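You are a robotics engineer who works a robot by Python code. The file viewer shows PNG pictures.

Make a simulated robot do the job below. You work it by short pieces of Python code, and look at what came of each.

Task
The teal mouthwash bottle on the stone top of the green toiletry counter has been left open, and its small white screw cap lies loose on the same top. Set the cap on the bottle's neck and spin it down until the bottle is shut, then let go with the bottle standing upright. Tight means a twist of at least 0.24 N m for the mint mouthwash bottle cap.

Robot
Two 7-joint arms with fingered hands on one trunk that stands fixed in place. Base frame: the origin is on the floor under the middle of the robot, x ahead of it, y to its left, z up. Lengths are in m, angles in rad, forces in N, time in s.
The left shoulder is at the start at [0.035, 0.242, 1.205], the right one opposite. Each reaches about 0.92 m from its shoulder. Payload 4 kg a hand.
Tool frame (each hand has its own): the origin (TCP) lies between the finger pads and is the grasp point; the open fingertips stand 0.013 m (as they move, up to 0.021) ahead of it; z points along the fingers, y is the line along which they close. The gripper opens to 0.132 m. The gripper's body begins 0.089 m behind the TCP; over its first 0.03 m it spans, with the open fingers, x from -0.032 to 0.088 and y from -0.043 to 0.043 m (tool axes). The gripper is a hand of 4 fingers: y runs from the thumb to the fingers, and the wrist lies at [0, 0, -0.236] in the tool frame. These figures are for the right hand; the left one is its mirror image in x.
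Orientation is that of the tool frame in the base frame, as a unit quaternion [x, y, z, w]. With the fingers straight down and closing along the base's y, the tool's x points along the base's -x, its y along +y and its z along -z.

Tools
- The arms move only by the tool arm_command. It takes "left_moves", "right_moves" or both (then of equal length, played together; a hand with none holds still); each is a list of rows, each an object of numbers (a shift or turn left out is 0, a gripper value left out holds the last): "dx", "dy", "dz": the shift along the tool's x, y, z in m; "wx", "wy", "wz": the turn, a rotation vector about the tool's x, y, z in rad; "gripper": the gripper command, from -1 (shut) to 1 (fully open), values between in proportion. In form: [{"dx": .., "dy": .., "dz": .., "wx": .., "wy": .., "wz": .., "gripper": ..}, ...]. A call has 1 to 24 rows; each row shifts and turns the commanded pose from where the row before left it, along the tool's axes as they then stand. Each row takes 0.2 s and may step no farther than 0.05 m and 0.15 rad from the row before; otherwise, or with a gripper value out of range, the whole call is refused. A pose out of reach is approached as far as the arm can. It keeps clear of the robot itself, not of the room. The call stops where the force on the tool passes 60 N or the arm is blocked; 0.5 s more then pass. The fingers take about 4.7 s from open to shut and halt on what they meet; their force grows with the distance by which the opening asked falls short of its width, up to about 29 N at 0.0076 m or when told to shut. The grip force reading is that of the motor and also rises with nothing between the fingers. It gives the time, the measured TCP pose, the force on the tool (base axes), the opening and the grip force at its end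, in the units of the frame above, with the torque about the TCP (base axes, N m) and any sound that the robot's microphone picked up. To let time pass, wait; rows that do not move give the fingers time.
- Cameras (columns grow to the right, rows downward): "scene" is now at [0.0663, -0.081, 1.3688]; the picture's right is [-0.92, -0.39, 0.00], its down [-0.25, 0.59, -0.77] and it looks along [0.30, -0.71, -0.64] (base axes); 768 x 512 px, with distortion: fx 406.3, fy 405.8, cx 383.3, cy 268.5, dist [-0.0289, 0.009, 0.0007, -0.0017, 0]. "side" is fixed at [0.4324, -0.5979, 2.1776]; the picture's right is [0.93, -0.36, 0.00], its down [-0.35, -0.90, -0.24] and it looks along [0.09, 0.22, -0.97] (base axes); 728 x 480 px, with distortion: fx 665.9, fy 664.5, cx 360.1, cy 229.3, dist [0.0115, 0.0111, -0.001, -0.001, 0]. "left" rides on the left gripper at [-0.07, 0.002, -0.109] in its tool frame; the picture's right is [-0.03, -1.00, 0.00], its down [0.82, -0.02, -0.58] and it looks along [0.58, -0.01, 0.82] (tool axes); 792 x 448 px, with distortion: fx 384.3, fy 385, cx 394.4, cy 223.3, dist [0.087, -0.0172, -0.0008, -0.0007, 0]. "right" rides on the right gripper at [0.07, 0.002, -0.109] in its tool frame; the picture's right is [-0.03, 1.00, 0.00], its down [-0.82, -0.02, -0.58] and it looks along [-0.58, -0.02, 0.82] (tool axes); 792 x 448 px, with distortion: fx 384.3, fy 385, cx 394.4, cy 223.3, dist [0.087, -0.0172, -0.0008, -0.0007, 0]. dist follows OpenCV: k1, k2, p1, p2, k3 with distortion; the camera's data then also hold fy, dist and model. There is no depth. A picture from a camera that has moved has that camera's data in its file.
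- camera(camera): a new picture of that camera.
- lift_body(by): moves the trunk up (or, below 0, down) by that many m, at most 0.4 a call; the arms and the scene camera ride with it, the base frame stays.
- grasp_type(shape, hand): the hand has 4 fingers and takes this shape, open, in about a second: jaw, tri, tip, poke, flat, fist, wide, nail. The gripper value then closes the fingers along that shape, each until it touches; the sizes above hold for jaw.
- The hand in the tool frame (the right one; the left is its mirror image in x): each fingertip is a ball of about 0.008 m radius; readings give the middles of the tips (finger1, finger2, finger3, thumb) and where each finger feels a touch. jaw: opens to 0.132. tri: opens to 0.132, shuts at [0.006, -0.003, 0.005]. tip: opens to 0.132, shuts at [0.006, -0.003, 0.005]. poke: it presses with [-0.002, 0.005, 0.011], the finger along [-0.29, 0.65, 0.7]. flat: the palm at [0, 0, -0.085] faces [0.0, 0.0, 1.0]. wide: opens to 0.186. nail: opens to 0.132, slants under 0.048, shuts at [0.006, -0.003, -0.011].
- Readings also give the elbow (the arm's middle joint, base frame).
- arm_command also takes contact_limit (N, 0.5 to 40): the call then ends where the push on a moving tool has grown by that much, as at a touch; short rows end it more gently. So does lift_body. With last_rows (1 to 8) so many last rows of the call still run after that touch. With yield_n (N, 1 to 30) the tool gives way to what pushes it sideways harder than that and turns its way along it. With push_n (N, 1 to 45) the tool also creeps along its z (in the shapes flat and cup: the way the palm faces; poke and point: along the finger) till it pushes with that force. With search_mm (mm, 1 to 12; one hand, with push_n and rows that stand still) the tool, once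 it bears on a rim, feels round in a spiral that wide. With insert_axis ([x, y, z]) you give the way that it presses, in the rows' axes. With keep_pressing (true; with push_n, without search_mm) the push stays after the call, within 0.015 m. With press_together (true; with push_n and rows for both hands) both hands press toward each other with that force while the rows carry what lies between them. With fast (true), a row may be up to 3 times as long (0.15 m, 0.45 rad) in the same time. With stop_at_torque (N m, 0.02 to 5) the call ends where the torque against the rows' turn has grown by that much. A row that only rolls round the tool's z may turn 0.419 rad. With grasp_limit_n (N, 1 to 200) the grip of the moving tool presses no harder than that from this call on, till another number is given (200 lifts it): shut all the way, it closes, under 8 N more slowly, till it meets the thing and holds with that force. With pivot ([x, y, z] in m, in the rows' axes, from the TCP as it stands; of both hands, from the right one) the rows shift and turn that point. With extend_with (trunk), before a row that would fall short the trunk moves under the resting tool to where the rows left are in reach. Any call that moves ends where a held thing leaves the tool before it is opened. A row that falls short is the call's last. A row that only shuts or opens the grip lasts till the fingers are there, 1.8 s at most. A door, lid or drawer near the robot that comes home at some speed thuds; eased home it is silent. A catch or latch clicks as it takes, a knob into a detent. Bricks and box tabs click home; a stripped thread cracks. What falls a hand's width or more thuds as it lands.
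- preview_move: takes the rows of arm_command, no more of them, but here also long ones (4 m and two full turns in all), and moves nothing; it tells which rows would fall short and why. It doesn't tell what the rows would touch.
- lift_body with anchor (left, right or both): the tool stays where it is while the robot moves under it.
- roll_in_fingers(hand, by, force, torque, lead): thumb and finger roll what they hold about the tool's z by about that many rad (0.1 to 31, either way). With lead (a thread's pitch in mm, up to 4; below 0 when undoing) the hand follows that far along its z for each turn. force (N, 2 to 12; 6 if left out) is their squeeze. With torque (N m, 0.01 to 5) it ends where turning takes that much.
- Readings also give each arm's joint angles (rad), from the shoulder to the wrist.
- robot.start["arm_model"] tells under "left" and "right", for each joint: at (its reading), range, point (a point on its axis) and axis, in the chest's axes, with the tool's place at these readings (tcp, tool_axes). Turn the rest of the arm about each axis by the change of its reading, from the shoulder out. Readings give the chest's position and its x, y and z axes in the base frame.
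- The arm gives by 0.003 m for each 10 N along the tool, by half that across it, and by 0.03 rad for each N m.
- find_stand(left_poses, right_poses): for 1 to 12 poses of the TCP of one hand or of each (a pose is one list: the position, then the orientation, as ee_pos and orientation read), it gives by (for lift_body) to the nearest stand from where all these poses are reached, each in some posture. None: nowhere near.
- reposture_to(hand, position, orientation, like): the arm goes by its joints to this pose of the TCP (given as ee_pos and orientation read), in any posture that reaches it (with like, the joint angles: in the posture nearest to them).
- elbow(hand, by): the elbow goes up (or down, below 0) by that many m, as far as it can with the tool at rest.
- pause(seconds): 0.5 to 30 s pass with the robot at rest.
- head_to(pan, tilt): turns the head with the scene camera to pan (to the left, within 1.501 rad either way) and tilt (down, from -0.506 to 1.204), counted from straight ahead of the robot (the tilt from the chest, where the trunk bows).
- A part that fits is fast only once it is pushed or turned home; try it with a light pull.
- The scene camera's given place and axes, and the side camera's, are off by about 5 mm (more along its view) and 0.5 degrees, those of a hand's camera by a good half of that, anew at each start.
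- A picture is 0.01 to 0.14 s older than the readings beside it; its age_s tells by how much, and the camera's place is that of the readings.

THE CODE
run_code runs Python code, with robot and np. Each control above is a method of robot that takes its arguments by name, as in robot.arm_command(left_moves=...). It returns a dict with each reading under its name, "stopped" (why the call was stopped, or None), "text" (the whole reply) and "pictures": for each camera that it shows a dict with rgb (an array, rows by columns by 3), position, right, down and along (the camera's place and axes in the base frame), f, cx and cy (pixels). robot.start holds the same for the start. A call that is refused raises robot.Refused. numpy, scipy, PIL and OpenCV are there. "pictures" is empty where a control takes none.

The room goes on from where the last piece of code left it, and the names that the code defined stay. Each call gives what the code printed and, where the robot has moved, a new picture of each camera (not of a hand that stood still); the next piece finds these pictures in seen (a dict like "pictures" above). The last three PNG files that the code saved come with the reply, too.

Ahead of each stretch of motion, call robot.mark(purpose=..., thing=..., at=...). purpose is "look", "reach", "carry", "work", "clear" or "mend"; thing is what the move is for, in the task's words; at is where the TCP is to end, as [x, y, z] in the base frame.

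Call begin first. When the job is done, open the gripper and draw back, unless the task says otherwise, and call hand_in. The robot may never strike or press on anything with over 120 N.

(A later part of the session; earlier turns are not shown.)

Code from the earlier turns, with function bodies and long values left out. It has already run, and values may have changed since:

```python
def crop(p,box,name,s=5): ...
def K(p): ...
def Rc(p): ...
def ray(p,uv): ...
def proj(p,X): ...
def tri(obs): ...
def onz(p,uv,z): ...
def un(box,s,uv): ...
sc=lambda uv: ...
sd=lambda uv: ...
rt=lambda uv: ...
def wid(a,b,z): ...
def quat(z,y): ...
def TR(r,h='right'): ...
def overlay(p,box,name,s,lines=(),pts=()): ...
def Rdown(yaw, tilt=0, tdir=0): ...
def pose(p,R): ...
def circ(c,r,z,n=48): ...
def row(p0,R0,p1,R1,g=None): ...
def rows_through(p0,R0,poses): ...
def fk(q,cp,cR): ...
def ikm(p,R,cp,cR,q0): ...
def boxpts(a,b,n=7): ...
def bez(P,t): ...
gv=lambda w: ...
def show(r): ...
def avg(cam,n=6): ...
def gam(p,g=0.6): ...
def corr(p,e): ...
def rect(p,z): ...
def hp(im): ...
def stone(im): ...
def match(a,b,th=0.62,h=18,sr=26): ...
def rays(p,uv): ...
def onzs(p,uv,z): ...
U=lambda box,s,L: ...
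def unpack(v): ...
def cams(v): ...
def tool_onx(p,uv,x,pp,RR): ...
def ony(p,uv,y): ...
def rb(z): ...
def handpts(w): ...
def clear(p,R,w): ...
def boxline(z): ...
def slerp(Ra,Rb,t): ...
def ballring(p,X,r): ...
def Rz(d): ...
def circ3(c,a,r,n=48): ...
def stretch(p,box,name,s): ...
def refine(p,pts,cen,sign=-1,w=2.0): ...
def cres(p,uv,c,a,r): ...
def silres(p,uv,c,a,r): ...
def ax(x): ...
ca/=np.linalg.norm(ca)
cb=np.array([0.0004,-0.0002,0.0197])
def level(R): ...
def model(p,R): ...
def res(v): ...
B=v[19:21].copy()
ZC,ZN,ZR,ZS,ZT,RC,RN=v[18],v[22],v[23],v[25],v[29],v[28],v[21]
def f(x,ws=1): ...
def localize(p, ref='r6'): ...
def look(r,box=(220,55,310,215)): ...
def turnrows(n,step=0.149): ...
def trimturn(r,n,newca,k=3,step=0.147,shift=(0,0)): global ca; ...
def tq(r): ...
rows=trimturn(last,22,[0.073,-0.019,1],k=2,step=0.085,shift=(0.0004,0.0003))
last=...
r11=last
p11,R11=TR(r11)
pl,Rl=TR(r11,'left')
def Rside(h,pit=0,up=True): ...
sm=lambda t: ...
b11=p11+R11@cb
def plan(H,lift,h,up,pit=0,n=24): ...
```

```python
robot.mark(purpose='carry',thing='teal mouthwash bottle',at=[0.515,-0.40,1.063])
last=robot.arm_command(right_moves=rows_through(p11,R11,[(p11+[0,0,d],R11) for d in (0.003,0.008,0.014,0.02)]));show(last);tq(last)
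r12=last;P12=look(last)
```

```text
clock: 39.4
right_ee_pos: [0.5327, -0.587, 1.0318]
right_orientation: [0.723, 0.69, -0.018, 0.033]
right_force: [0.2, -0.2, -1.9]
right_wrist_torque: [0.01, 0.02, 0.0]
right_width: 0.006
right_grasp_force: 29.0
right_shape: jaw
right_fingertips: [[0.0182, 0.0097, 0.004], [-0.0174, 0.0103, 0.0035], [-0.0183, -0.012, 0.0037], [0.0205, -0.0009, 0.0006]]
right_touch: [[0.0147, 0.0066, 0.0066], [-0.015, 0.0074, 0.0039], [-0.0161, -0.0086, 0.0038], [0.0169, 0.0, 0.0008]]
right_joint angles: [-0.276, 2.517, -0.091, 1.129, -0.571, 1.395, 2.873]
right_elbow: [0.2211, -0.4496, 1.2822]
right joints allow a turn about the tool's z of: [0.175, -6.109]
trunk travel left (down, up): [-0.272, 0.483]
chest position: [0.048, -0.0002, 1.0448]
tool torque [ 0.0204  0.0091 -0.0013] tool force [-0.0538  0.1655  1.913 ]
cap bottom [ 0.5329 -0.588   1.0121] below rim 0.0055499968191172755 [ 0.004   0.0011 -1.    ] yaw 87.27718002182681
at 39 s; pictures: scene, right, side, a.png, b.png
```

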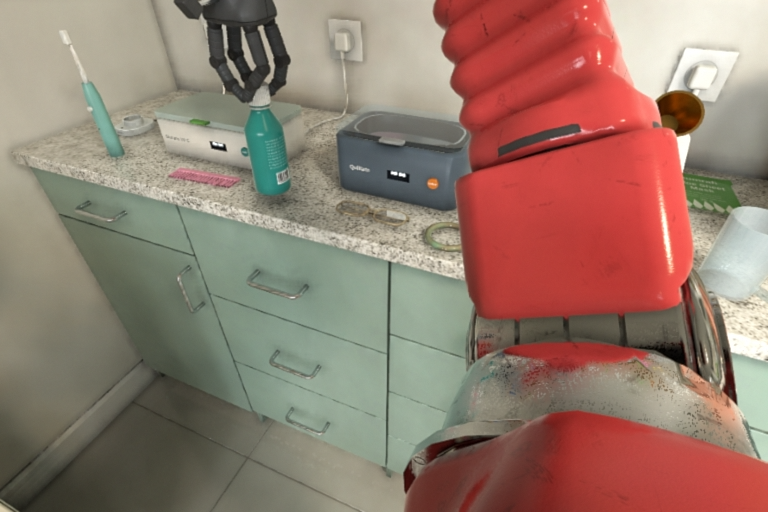

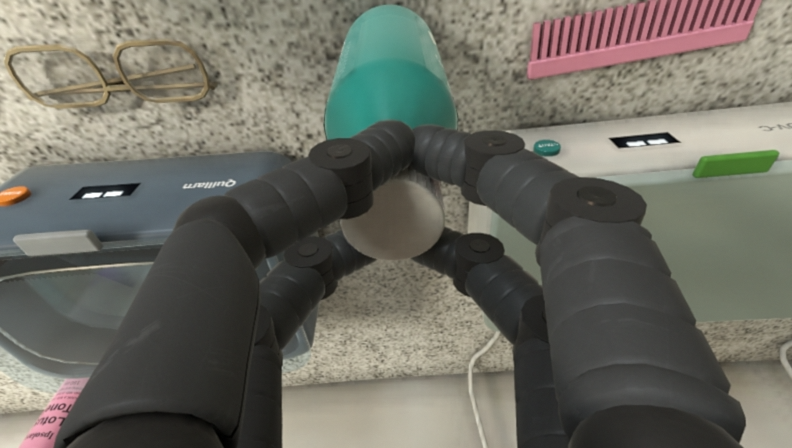

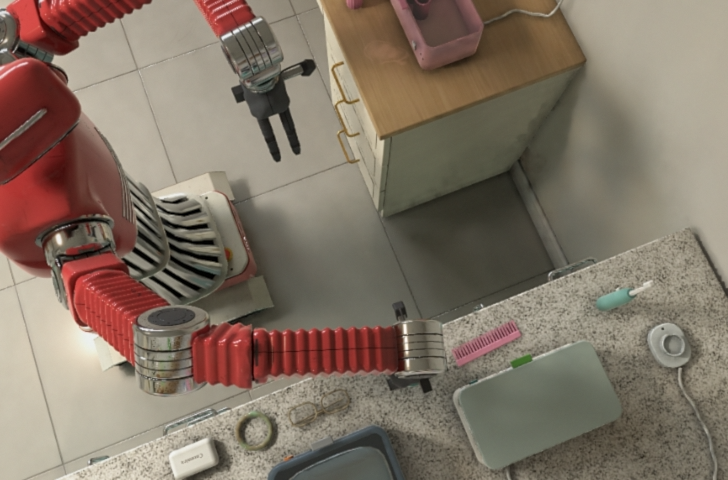

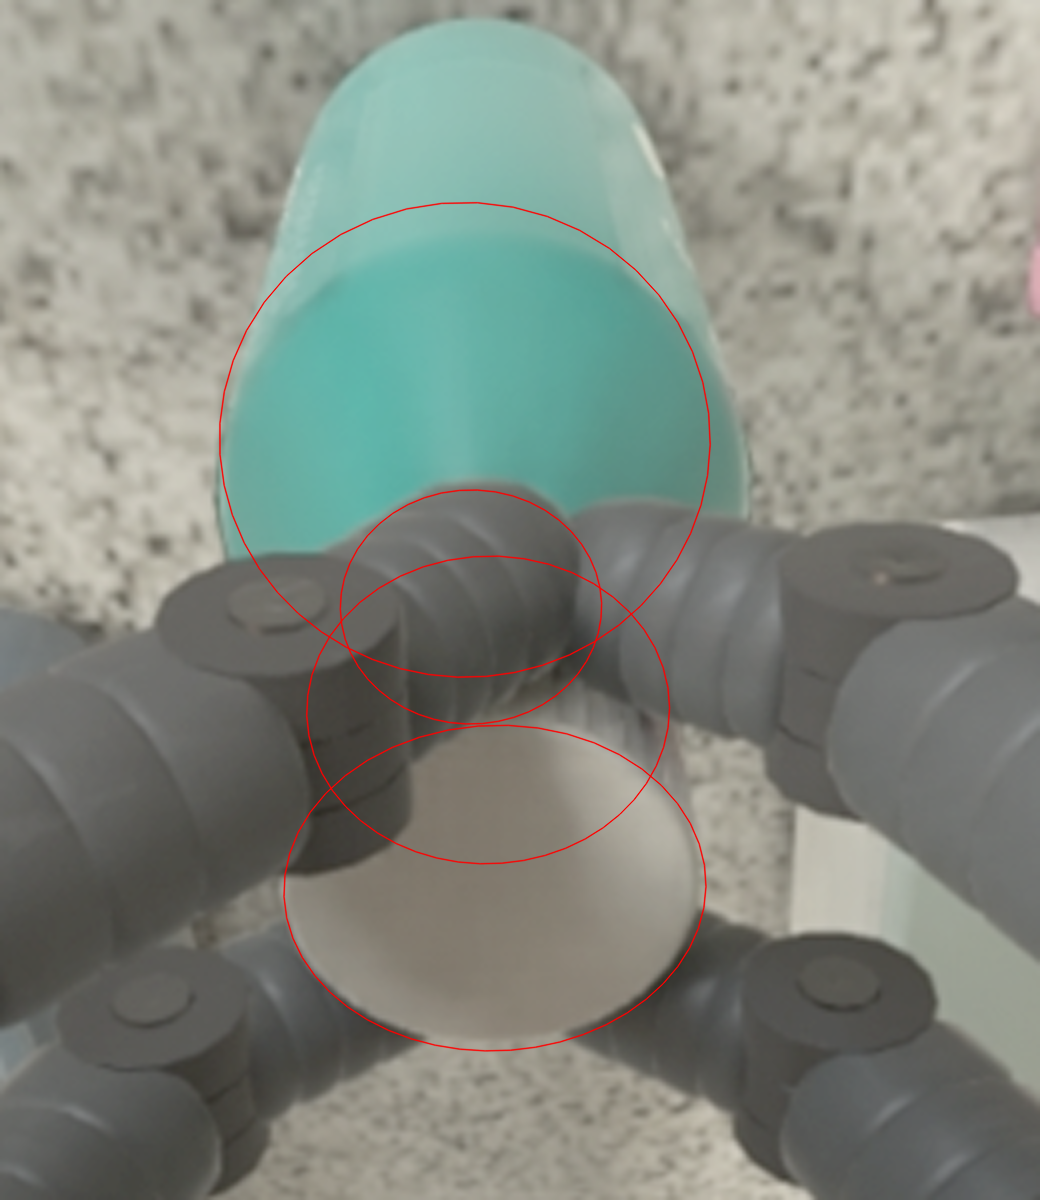

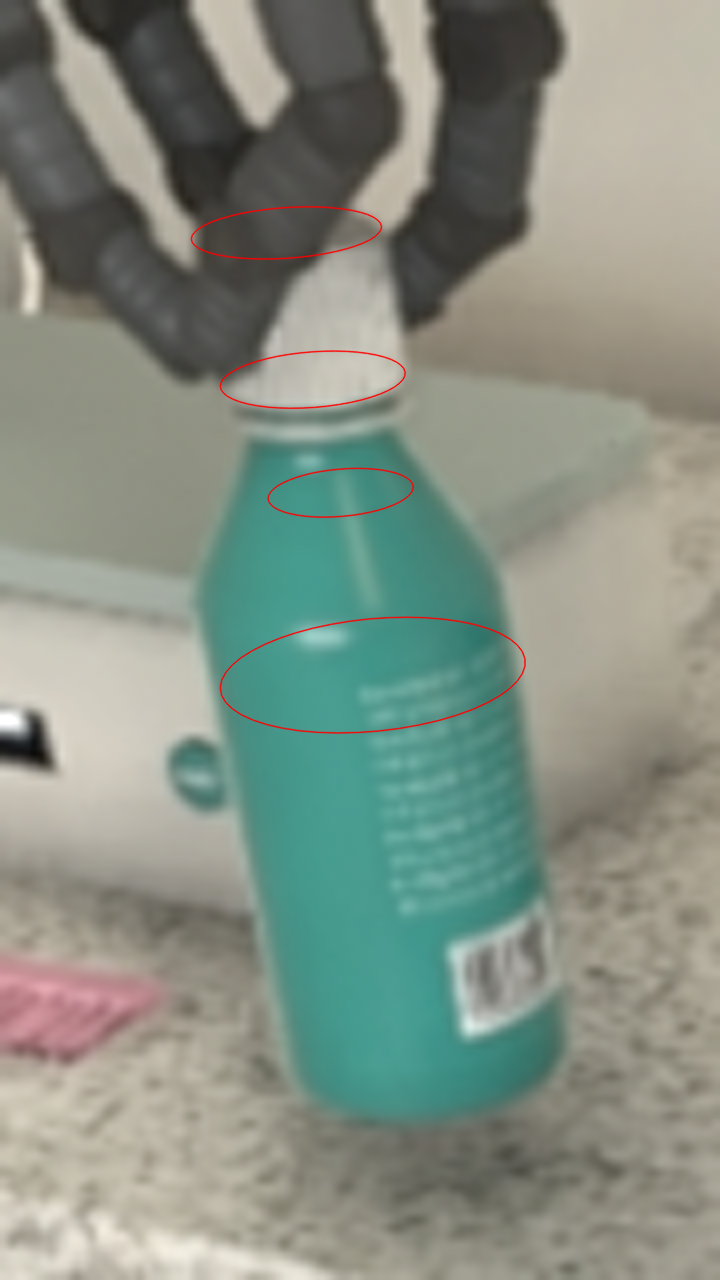

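```python
p12,R12=TR(r12);pl,Rl=TR(r12,'left');b12=p12+R12@cb
ca=np.array([0.074,-0.005,1]);ca/=np.linalg.norm(ca);Rlev=level(R12)
H=np.array([0.515,-0.40]);lift=0.05;bH=np.r_[H,0.9928+lift];RL=Rside(-83,0,True);gL=np.r_[H,ZC+lift+0.066]
n=24;A=[];Bq=[]
for i in range(1,n+1):
    s=sm(i/20);R=Rz(76*s)@slerp(R12,Rlev,s)
    b=bez([b12,b12+[0,0.02,0.025],bH+[0,-0.07,0],bH],s);A.append((b-R@cb,R))
    Bq.append((bez([pl,gL-RL[:,2]*0.12,gL],sm(i/n)),slerp(Rl,RL,sm(i/20)),1 if i<20 else gv(0.10)))
rr,ll=rows_through(p12,R12,A),rows_through(pl,Rl,Bq)
print(max(np.linalg.norm([r['wx'],r['wy'],r['wz']]) for r in rr+ll))
pv=robot.preview_move(right_moves=rr,left_moves=ll)['text'];print(pv)
if pv.startswith('every'):
    last=robot.arm_command(right_moves=rr,left_moves=ll);print(last['text']);r13=last
```

```text
0.13149687663357373
every row is in reach
left fingertips at the last pose, as now bent (base frame): [[0.588, -0.396, 0.985], [0.588, -0.396, 0.949], [0.441, -0.414, 0.949], [0.441, -0.414, 0.985]]
right fingertips at the last pose, as now bent (base frame): [[0.5, -0.385, 1.056], [0.534, -0.396, 1.058], [0.528, -0.417, 1.058], [0.494, -0.395, 1.058]]
clock: 45.4
left_ee_pos: [0.5129, -0.3984, 0.9671]
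left_orientation: [0.469, 0.53, -0.468, 0.529]
left_force: [-0.4, -0.2, 0.3]
left_wrist_torque: [0.01, -0.02, 0.0]
left_width: 0.0965
left_grasp_force: 0.1
left_shape: jaw
left_fingertips: [[-0.0183, 0.0577, 0.0047], [0.0175, 0.0577, 0.0054], [0.0179, -0.0582, 0.0055], [-0.0173, -0.0588, 0.0055]]
left_joint angles: [1.581, -0.166, -1.569, 1.257, -2.548, -0.031, -0.766]
left_elbow: [0.4056, 0.1525, 0.9852]
right_ee_pos: [0.5142, -0.4005, 1.0604]
right_orientation: [0.145, 0.989, -0.002, 0.038]
right_force: [0.1, -0.2, -1.6]
right_wrist_torque: [0.0, 0.0, 0.0]
right_width: 0.006
right_grasp_force: 29.2
right_shape: jaw
right_fingertips: [[0.0182, 0.0097, 0.004], [-0.0181, 0.0093, 0.003], [-0.0183, -0.012, 0.0037], [0.0211, 0.0001, 0.0012]]
right_touch: [[0.0164, 0.0068, 0.0062], [-0.0155, 0.0066, 0.004], [-0.0155, -0.0089, 0.0058], [0.0173, 0.001, 0.0003]]
right_joint angles: [-0.145, 2.367, 0.452, 1.585, -0.867, 1.494, 2.19]
right_elbow: [0.1774, -0.481, 1.281]
left joints allow a turn about the tool's z of: [2.443, -4.363]
right joints allow a turn about the tool's z of: [0.873, -5.411]
trunk travel left (down, up): [-0.272, 0.483]
chest position: [0.0488, 0.0006, 1.0437]
chest axes: [[0.983, 0.0, -0.1838], [0.0, 1.0, 0.0001], [0.1838, -0.0001, 0.983]]
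head pan, tilt: [-1.166, 0.691]
at 45 s; pictures: scene, right, left, side
```

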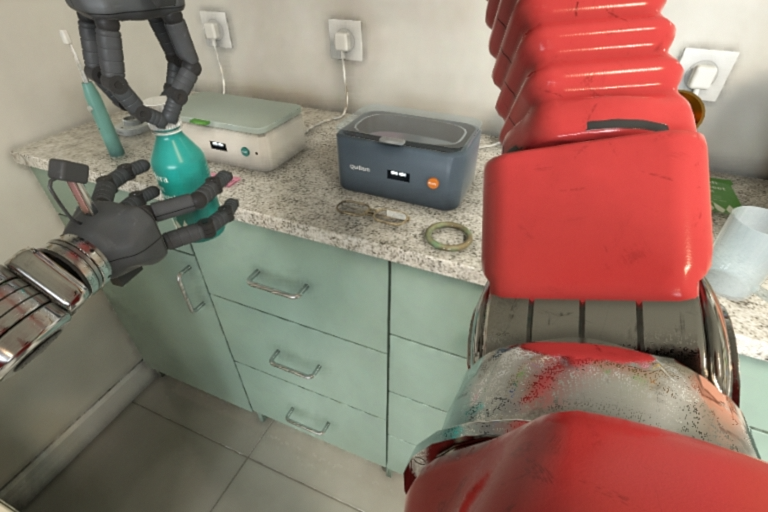

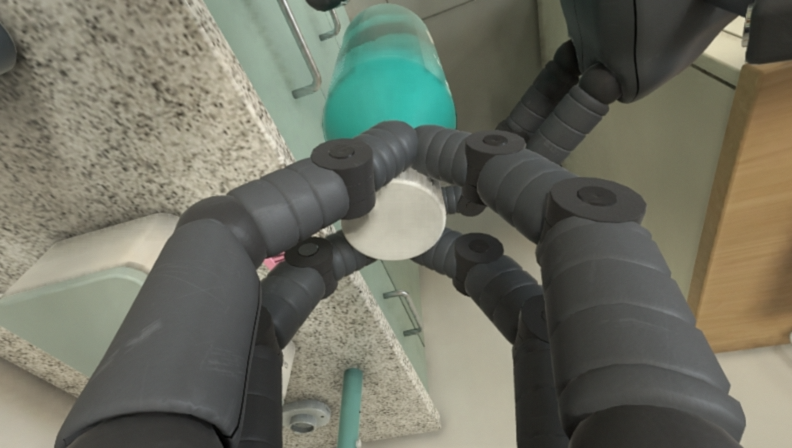

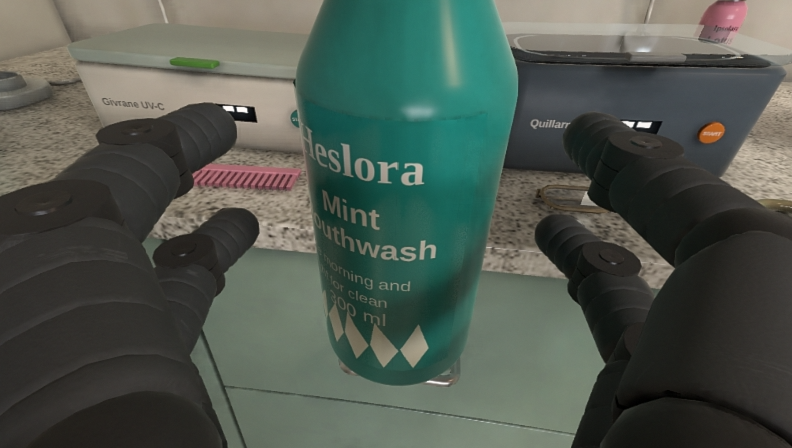

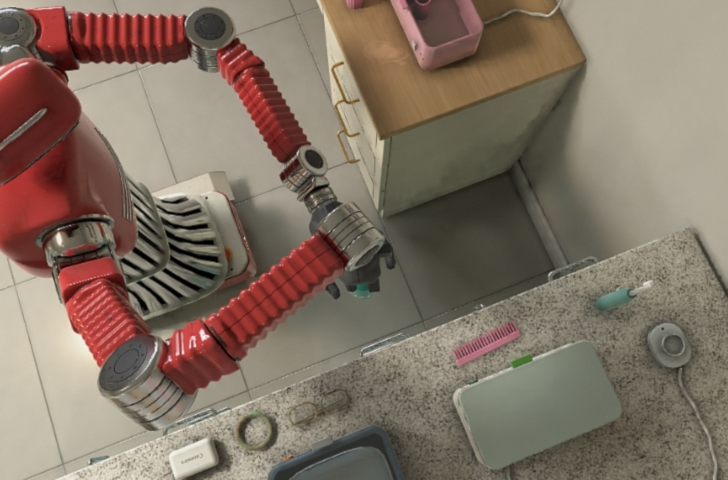

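```python
p13,R13=TR(r13);b13=p13+R13@cb
A=[(b13-Rz(a)@R13@cb,Rz(a)@R13) for a in (7,15,20)]
rr=rows_through(p13,R13,A)+[{} for _ in range(9)]
ll=[dict(dy=-0.001,dz=-0.0015,gripper=-1),dict(dy=-0.001,dz=-0.0015)]+[{} for _ in range(10)]
robot.mark(purpose='reach',thing='teal mouthwash bottle',at=[0.512,-0.396,0.966])
last=robot.arm_command(right_moves=rr[:3],left_moves=[dict(dy=-0.001,dz=-0.0015,gripper=gv(0.072)),dict(dy=-0.001,dz=-0.0015),dict(dx=0)])
last=robot.arm_command(left_moves=[dict(gripper=-1)]+[dict(dx=0) for _ in range(5)],grasp_limit_n=20);print(last['text']);r14=last
```

```text
clock: 48.8
left_ee_pos: [0.5118, -0.3965, 0.9669]
left_orientation: [0.469, 0.53, -0.468, 0.529]
left_force: [0.6, 0.2, -0.5]
left_mean force: [0.12, 0.03, 0.0]
left_wrist_torque: [-0.02, -0.03, 0.0]
left_width: 0.0515
left_grasp_force: 19.9
left_shape: jaw
left_fingertips: [[-0.0175, 0.035, 0.004], [0.0179, 0.035, 0.0055], [0.0176, -0.0327, 0.0048], [-0.0185, -0.0317, 0.0044]]
left_touch: [[-0.0174, 0.0311, 0.0047], [0.0183, 0.0293, 0.0047], [0.0175, -0.0279, 0.0041], [-0.0178, -0.0279, 0.0043]]
left_joint angles: [1.573, -0.155, -1.56, 1.278, -2.553, -0.019, -0.775]
left_elbow: [0.4038, 0.1569, 0.982]
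right_ee_pos: [0.5143, -0.4002, 1.06]
right_orientation: [-0.026, 0.999, 0.004, 0.035]
right_force: [-0.3, 0.5, -2.8]
right_mean force: [-0.14, 0.15, -1.85]
right_wrist_torque: [0.04, 0.0, -0.02]
right_width: 0.006
right_grasp_force: 29.0
right_shape: jaw
right_fingertips: [[0.0182, 0.0097, 0.004], [-0.0181, 0.0093, 0.003], [-0.0183, -0.012, 0.0037], [0.0211, 0.0001, 0.0012]]
right_touch: [[0.0166, 0.0072, 0.007], [-0.0151, 0.0058, 0.0044], [-0.0152, -0.0081, 0.0049], [0.0169, 0.0008, 0.0001]]
right_joint angles: [-0.173, 2.327, 0.51, 1.574, -0.887, 1.525, 1.861]
right_elbow: [0.1804, -0.4885, 1.2696]
left joints allow a turn about the tool's z of: [2.443, -6.283]
trunk travel left (down, up): [-0.271, 0.484]
chest position: [0.0488, 0.0005, 1.0437]
chest axes: [[0.983, 0.0, -0.1838], [0.0, 1.0, 0.0002], [0.1838, -0.0002, 0.983]]
head pan, tilt: [-1.166, 0.691]
at 49 s; pictures: scene, right, left, side
```

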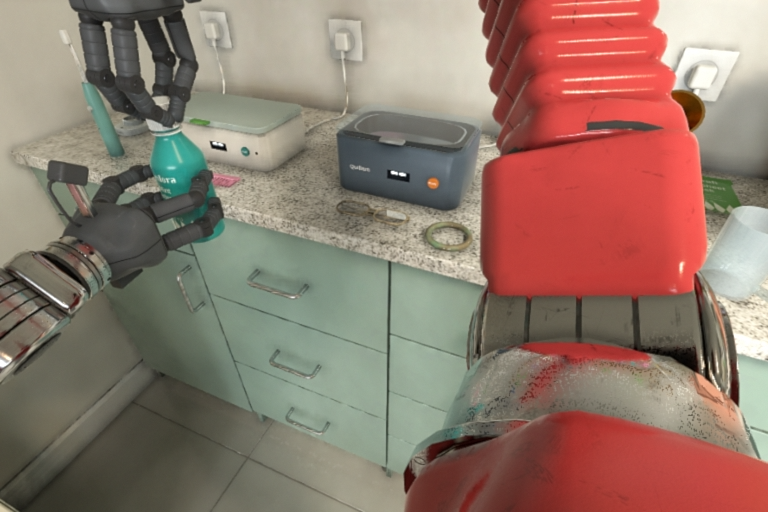

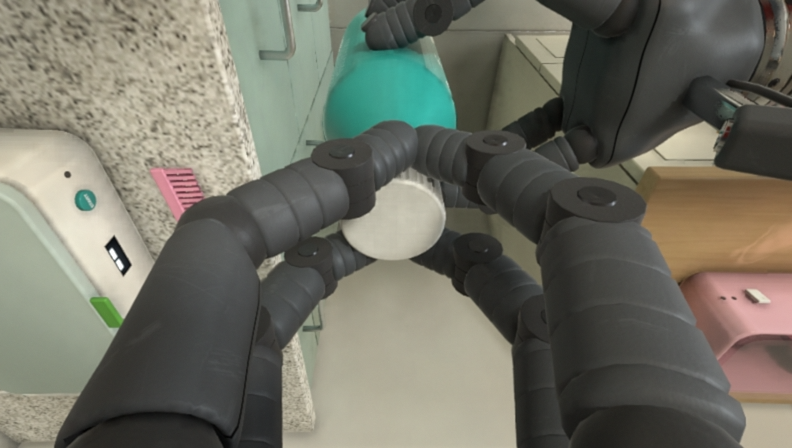

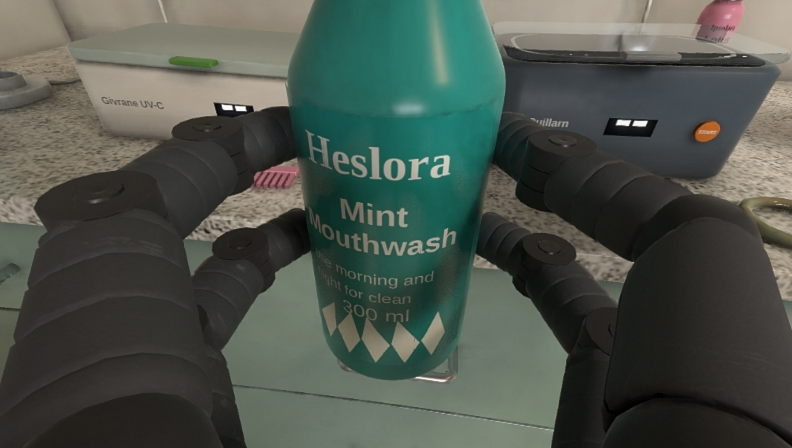

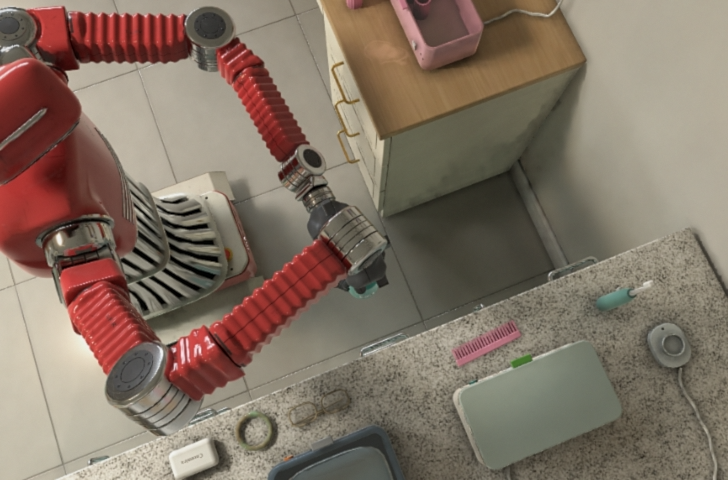

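```python
PL14=avg('left',3);PR14=avg('right',3)
robot.mark(purpose='work',thing='white screw cap',at=[0.514,-0.400,1.06])
rows=turnrows(24,0.035)
for r_ in rows: r_['dz']=0.00002
last=robot.arm_command(right_moves=rows,pivot=list(map(float,cb)),stop_at_torque=0.33);print(last['text']);r15=last
yawof=lambda r:np.degrees(np.arctan2(TR(r)[1][1,0],TR(r)[1][0,0]))
print(yawof(r14),yawof(r15))
```

```text
clock: 52.1
left_ee_pos: [0.5114, -0.3964, 0.9667]
left_orientation: [0.473, 0.528, -0.472, 0.525]
left_force: [0.2, -1.0, 0.7]
left_wrist_torque: [0.06, 0.01, -0.18]
left_width: 0.0514
left_grasp_force: 20.4
left_shape: jaw
left_fingertips: [[-0.0184, 0.0366, 0.0053], [0.0179, 0.035, 0.0055], [0.0179, -0.032, 0.0045], [-0.0185, -0.0317, 0.0044]]
left_touch: [[-0.0184, 0.0315, 0.0047], [0.0184, 0.0298, 0.0053], [0.0185, -0.0266, 0.0043], [-0.018, -0.0267, 0.0038]]
left_joint angles: [1.595, -0.155, -1.587, 1.267, -2.538, -0.051, -0.757]
left_elbow: [0.4054, 0.1572, 0.9855]
right_ee_pos: [0.5142, -0.3992, 1.0607]
right_orientation: [0.077, 0.996, 0.002, 0.034]
right_force: [-0.7, 0.7, -2.2]
right_wrist_torque: [0.01, 0.02, 0.15]
right_width: 0.006
right_grasp_force: 29.7
right_shape: jaw
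right_fingertips: [[0.0182, 0.0097, 0.004], [-0.0181, 0.0093, 0.003], [-0.0183, -0.012, 0.0037], [0.0211, 0.0001, 0.0012]]
right_touch: [[0.0145, 0.0063, 0.0068], [-0.0152, 0.0073, 0.0037], [-0.0148, -0.0086, 0.0048], -]
right_joint angles: [-0.155, 2.358, 0.463, 1.576, -0.862, 1.501, 2.051]
right_elbow: [0.1814, -0.4828, 1.2832]
right joints allow a turn about the tool's z of: [1.047, -5.236]
trunk travel left (down, up): [-0.271, 0.484]
chest position: [0.0488, 0.0005, 1.0437]
chest axes: [[0.9829, 0.0, -0.1839], [0.0, 1.0, 0.0002], [0.1839, -0.0002, 0.9829]]
head pan, tilt: [-1.166, 0.691]
stopped in row 7 (right hand): the torque grew by the amount asked; the commanded pose is now the measured one
-177.03075974729788 171.1406988661541
at 52 s; pictures: scene, right, left, side
```

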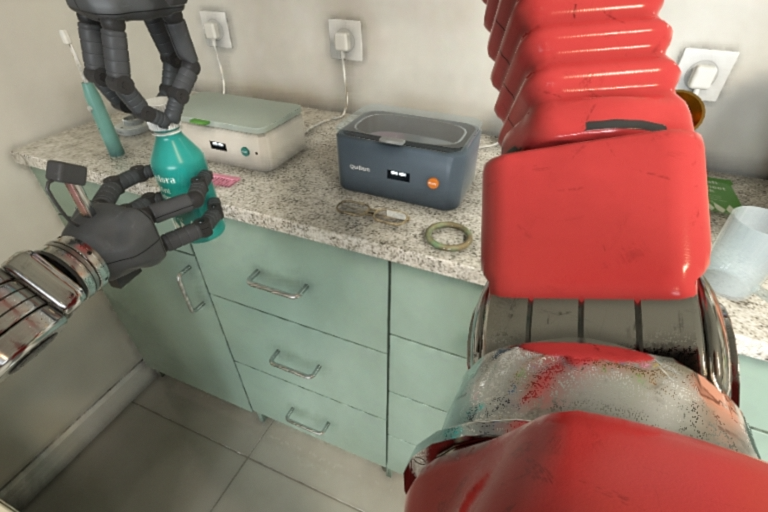

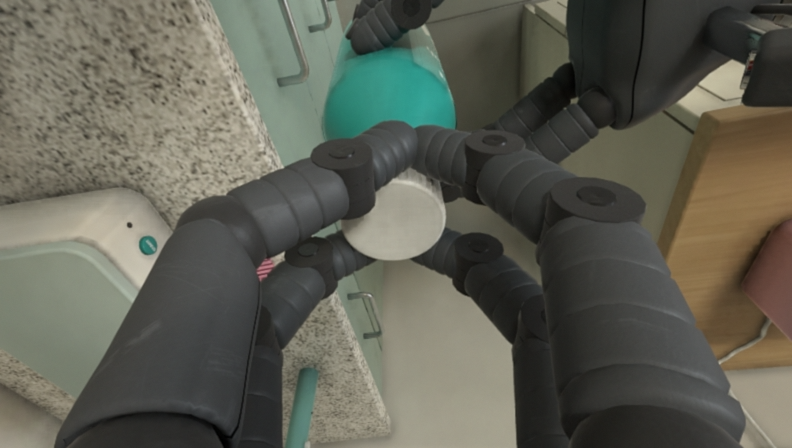

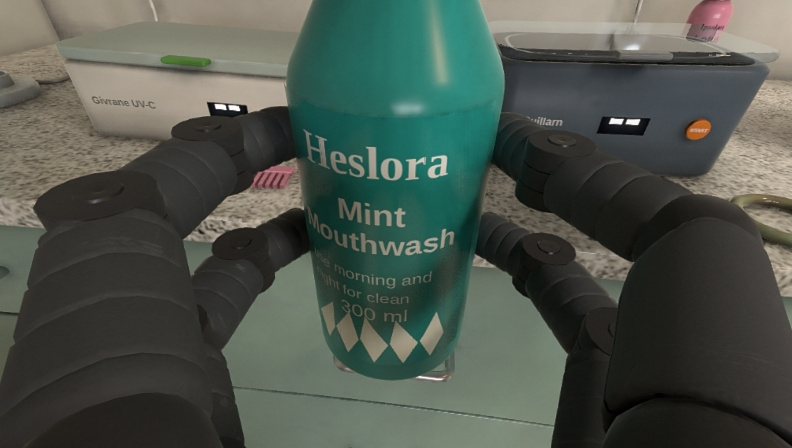

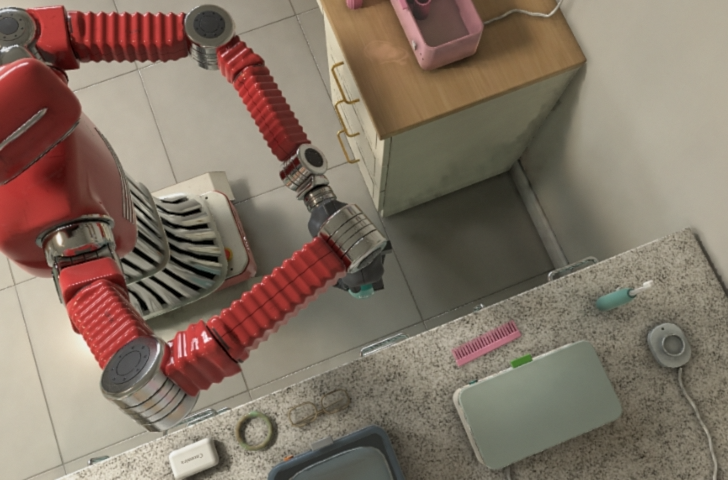

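```python
last=robot.arm_command(right_moves=turnrows(2,0.025),pivot=list(map(float,cb)),stop_at_torque=0.32);r16=last
print([l for l in last['text'].split('\n') if any(k in l for k in ['torque','force','sound','heard','stopped','clock'])],yawof(r16))
print(last['text'].split('\n')[-3:])
crop(gam(avg('scene',4),0.8),(120,85,230,175),'a.png',9)
```

```text
['clock: 53.0', 'left_force: [0.0, -1.0, 0.9]', 'left_wrist_torque: [0.04, 0.03, -0.35]', 'left_grasp_force: 20.6', 'right_force: [-1.0, 0.3, -2.7]', 'right_wrist_torque: [0.06, 0.06, 0.37]', 'right_grasp_force: 28.8'] 168.60273756864711
['chest position: [0.0491, 0.0005, 1.0437]', 'chest axes: [[0.9829, 0.0, -0.1842], [0.0, 1.0, 0.0002], [0.1842, -0.0002, 0.9829]]', 'head pan, tilt: [-1.166, 0.691]']
at 53 s; pictures: scene, side, a.png
```

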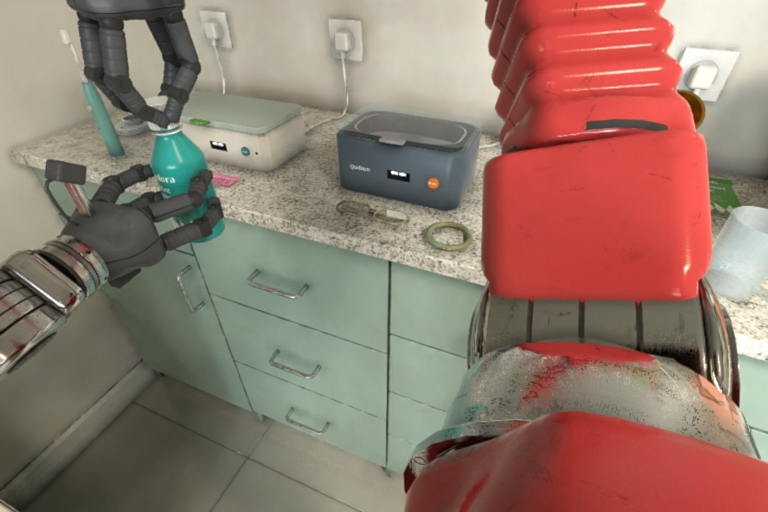

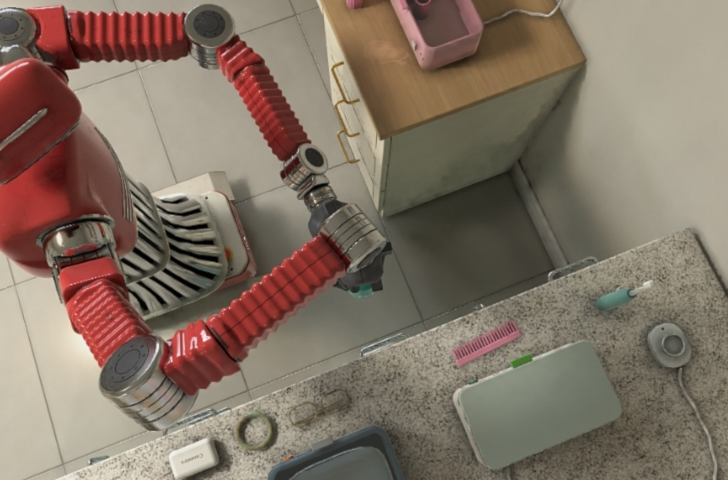

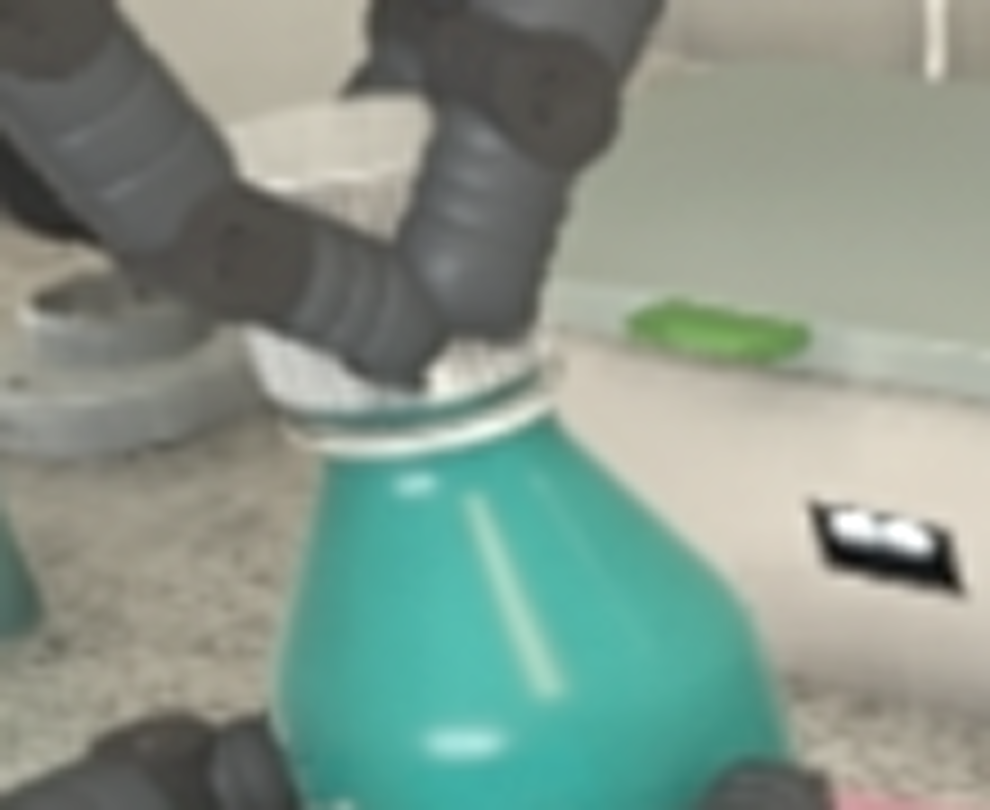

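```python
robot.mark(purpose='clear',thing='teal mouthwash bottle',at=[0.502,-0.317,0.967])
last=robot.arm_command(left_moves=[dict(gripper=gv(0.095))]);print(last['left_width'],last.get('left_touch'),last['right_force'],last['right_wrist_torque'],last['right_grasp_force'])
p,R=TR(last);b=p+R@cb;ca=np.array([0.074,-0.008,1]);ca/=np.linalg.norm(ca);Rlev=level(R)
bE=np.r_[B,0.9928+0.008];A=[];ll=[];n=16
for i in range(1,n+1):
    s=sm(i/n);Ri=Rz(-18*s)@slerp(R,Rlev,s);bi=bez([b,b+[0.01,-0.08,0],bE+[0,0.01,0.035],bE],s);A.append((bi-Ri@cb,Ri))
    ll.append(dict(dz=-0.08*(sm(i/10)-sm((i-1)/10)),gripper=1))
rr=rows_through(p,R,A);pv=robot.preview_move(right_moves=rr,left_moves=ll)['text'];print(pv)
if pv.startswith('every') and last['left_width']>0.08 and last['right_grasp_force']>15:
    robot.mark(purpose='carry',thing='teal mouthwash bottle',at=[0.531,-0.588,1.012])
    last=robot.arm_command(right_moves=rr,left_moves=ll);show(last);r17=last;P17=look(last)
```

```text
0.0918 None [-0.7, 0.1, -2.2] [-0.04, 0.01, 0.04] 29.0
every row is in reach
left fingertips at the last pose, as now bent (base frame): [[0.558, -0.316, 0.986], [0.558, -0.316, 0.95], [0.448, -0.329, 0.95], [0.447, -0.329, 0.986]]
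right fingertips at the last pose, as now bent (base frame): [[0.521, -0.571, 1.015], [0.551, -0.59, 1.019], [0.541, -0.608, 1.018], [0.513, -0.578, 1.018]]
clock: 58.5
right_ee_pos: [0.5313, -0.5888, 1.0193]
right_orientation: [0.254, 0.967, -0.006, 0.035]
right_force: [0.2, 0.5, -2.2]
right_wrist_torque: [0.01, -0.01, 0.02]
right_width: 0.0058
right_grasp_force: 29.0
right_shape: jaw
right_fingertips: [[0.0182, 0.0097, 0.004], [-0.0181, 0.0093, 0.003], [-0.0183, -0.012, 0.0037], [0.0211, 0.0001, 0.0012]]
right_touch: [[0.0166, 0.0073, 0.0074], [-0.0157, 0.0064, 0.005], [-0.0149, -0.0093, 0.0053], [0.0166, 0.0013, 0.0001]]
right_joint angles: [-0.279, 2.244, 0.3, 1.169, -0.949, 1.518, 1.95]
right_elbow: [0.1939, -0.5126, 1.2323]
left joints allow a turn about the tool's z of: [2.443, -4.712]
right joints allow a turn about the tool's z of: [1.222, -5.061]
trunk travel left (down, up): [-0.271, 0.484]
chest position: [0.0484, 0.0006, 1.0449]
cap bottom [ 0.5321 -0.5894  0.9996] below rim 0.018052325220235144 [-0.0036 -0.     -1.    ] yaw 150.55283660660905
at 59 s; pictures: scene, right, left, side, a.png, b.png
```

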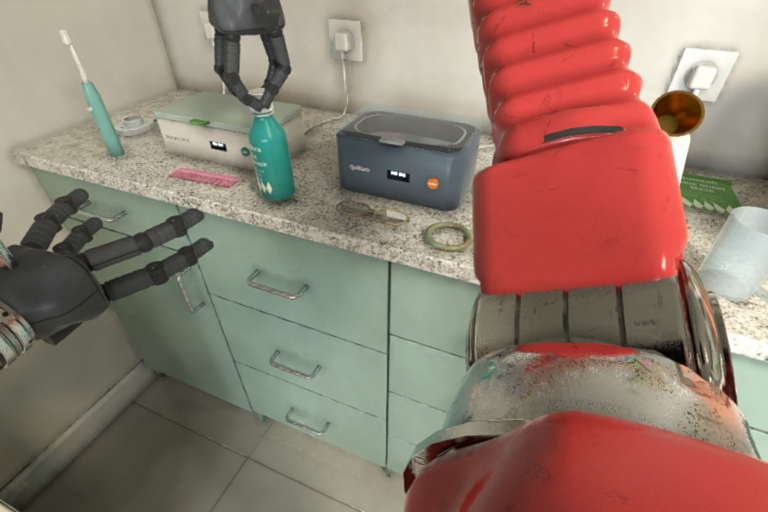

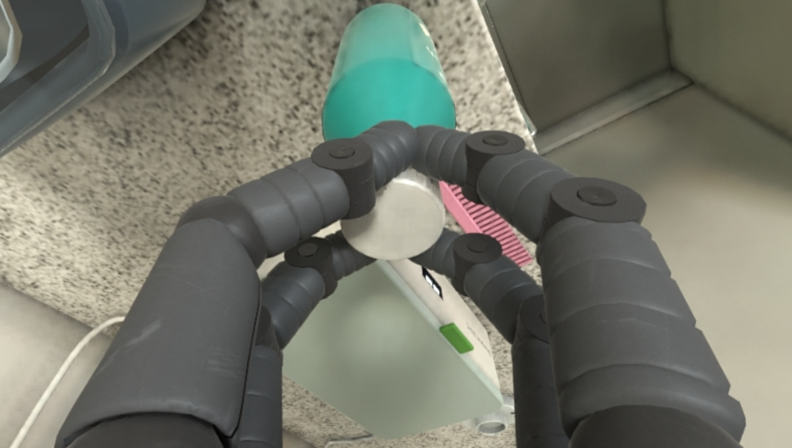

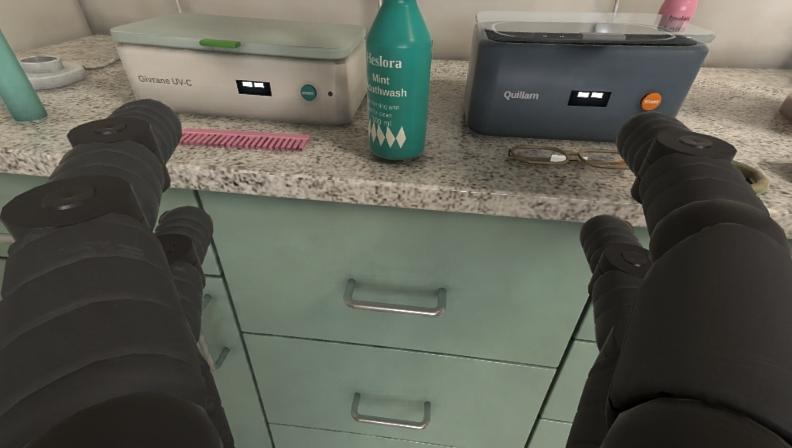

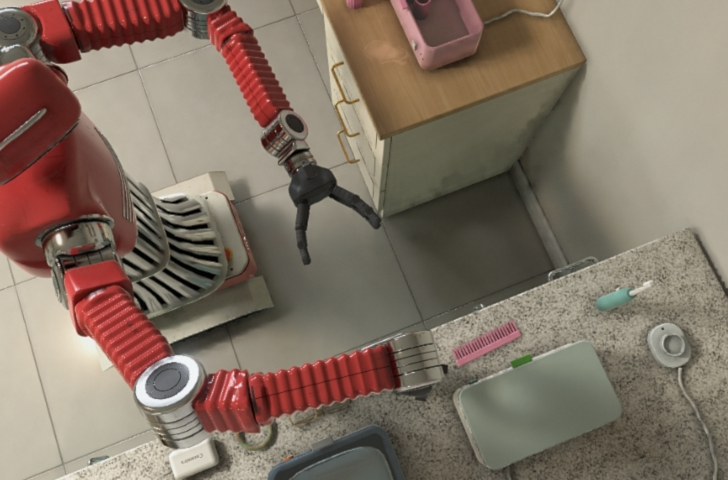

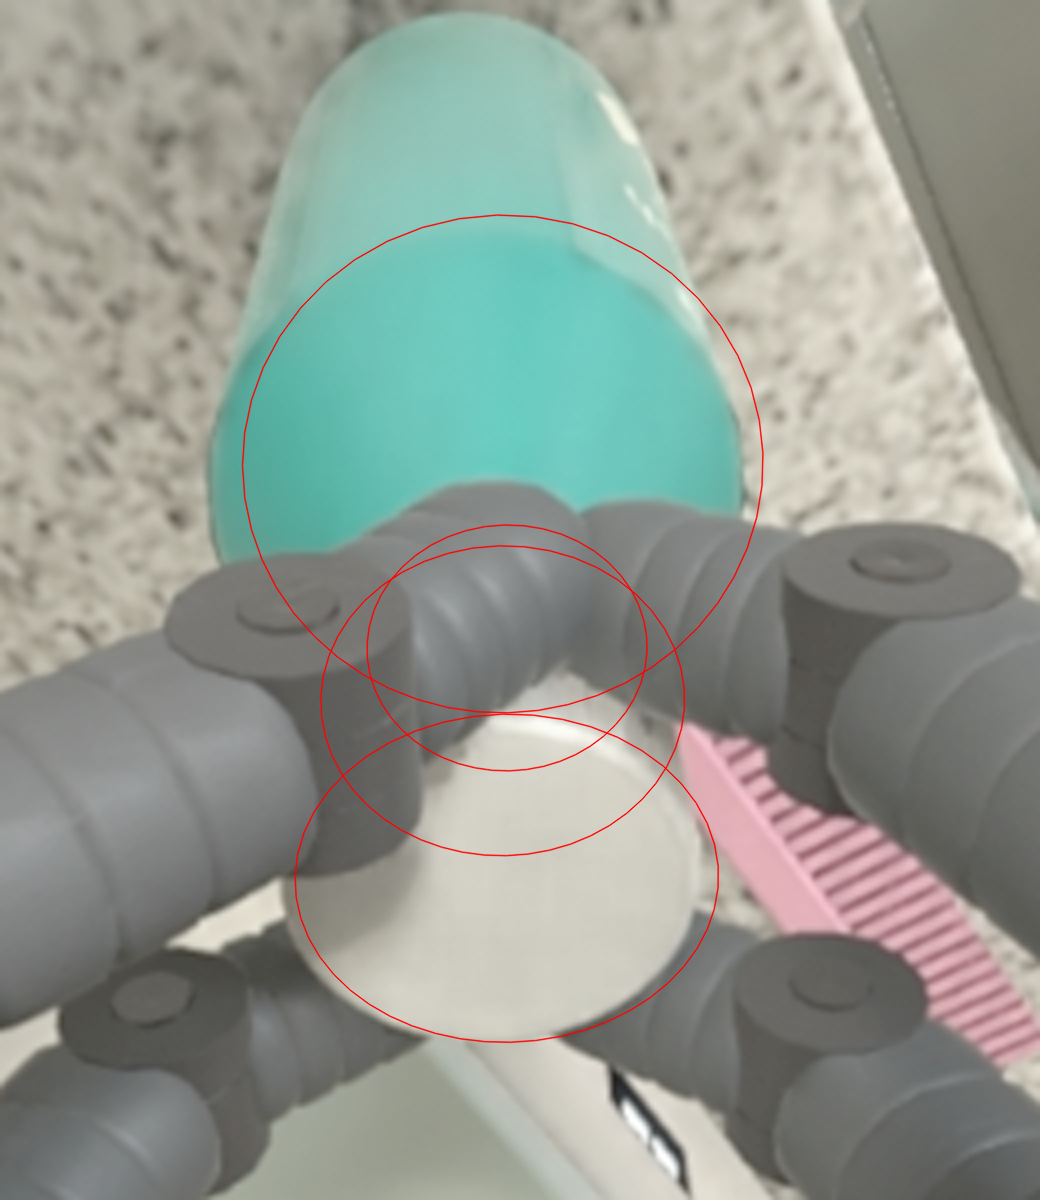

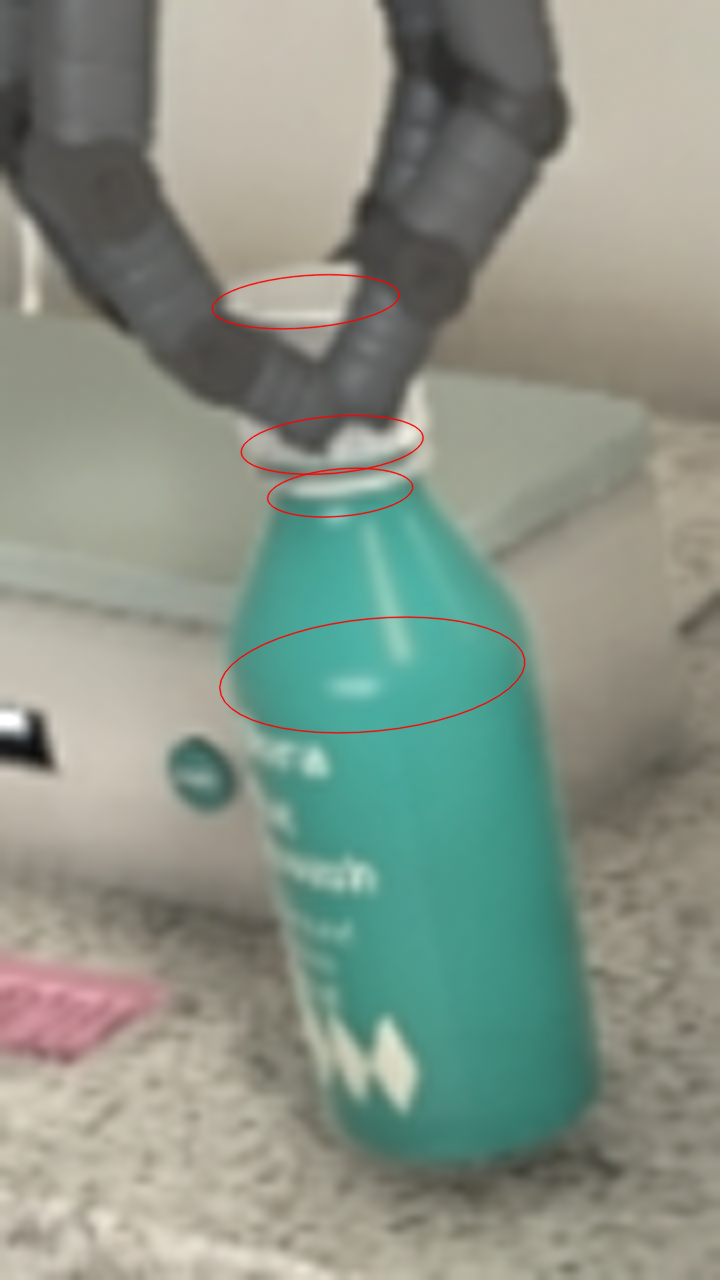

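```python
p,R=TR(last)
last=robot.arm_command(right_moves=rows_through(p,R,[(p+[0,0,-d],R) for d in np.cumsum([0.002,0.002,0.0015]+[0.001]*6)]),contact_limit=3);show(last);r18=last
```

```text
clock: 60.7
right_ee_pos: [0.5313, -0.5886, 1.0136]
right_orientation: [0.254, 0.966, -0.006, 0.036]
right_force: [-0.6, -0.4, -0.4]
right_wrist_torque: [-0.02, -0.03, 0.01]
right_width: 0.0058
right_grasp_force: 28.9
right_shape: jaw
right_fingertips: [[0.0182, 0.0097, 0.004], [-0.0181, 0.0093, 0.003], [-0.0183, -0.012, 0.0037], [0.0211, 0.0001, 0.0012]]
right_touch: [[0.016, 0.0073, 0.0069], [-0.0148, 0.0061, 0.0035], [-0.0154, -0.0102, 0.0056], [0.0166, 0.0007, 0.0005]]
right_joint angles: [-0.279, 2.238, 0.293, 1.185, -0.953, 1.501, 1.957]
right_elbow: [0.1941, -0.5159, 1.2322]
right joints allow a turn about the tool's z of: [1.222, -5.061]
trunk travel left (down, up): [-0.272, 0.483]
chest position: [0.0483, 0.0007, 1.0449]
stopped in row 9 (right hand): the force on the tool changed by as much as was asked; the commanded pose now lies on the row's line, as far along as the tool got
at 61 s; pictures: scene, right, left, side
```

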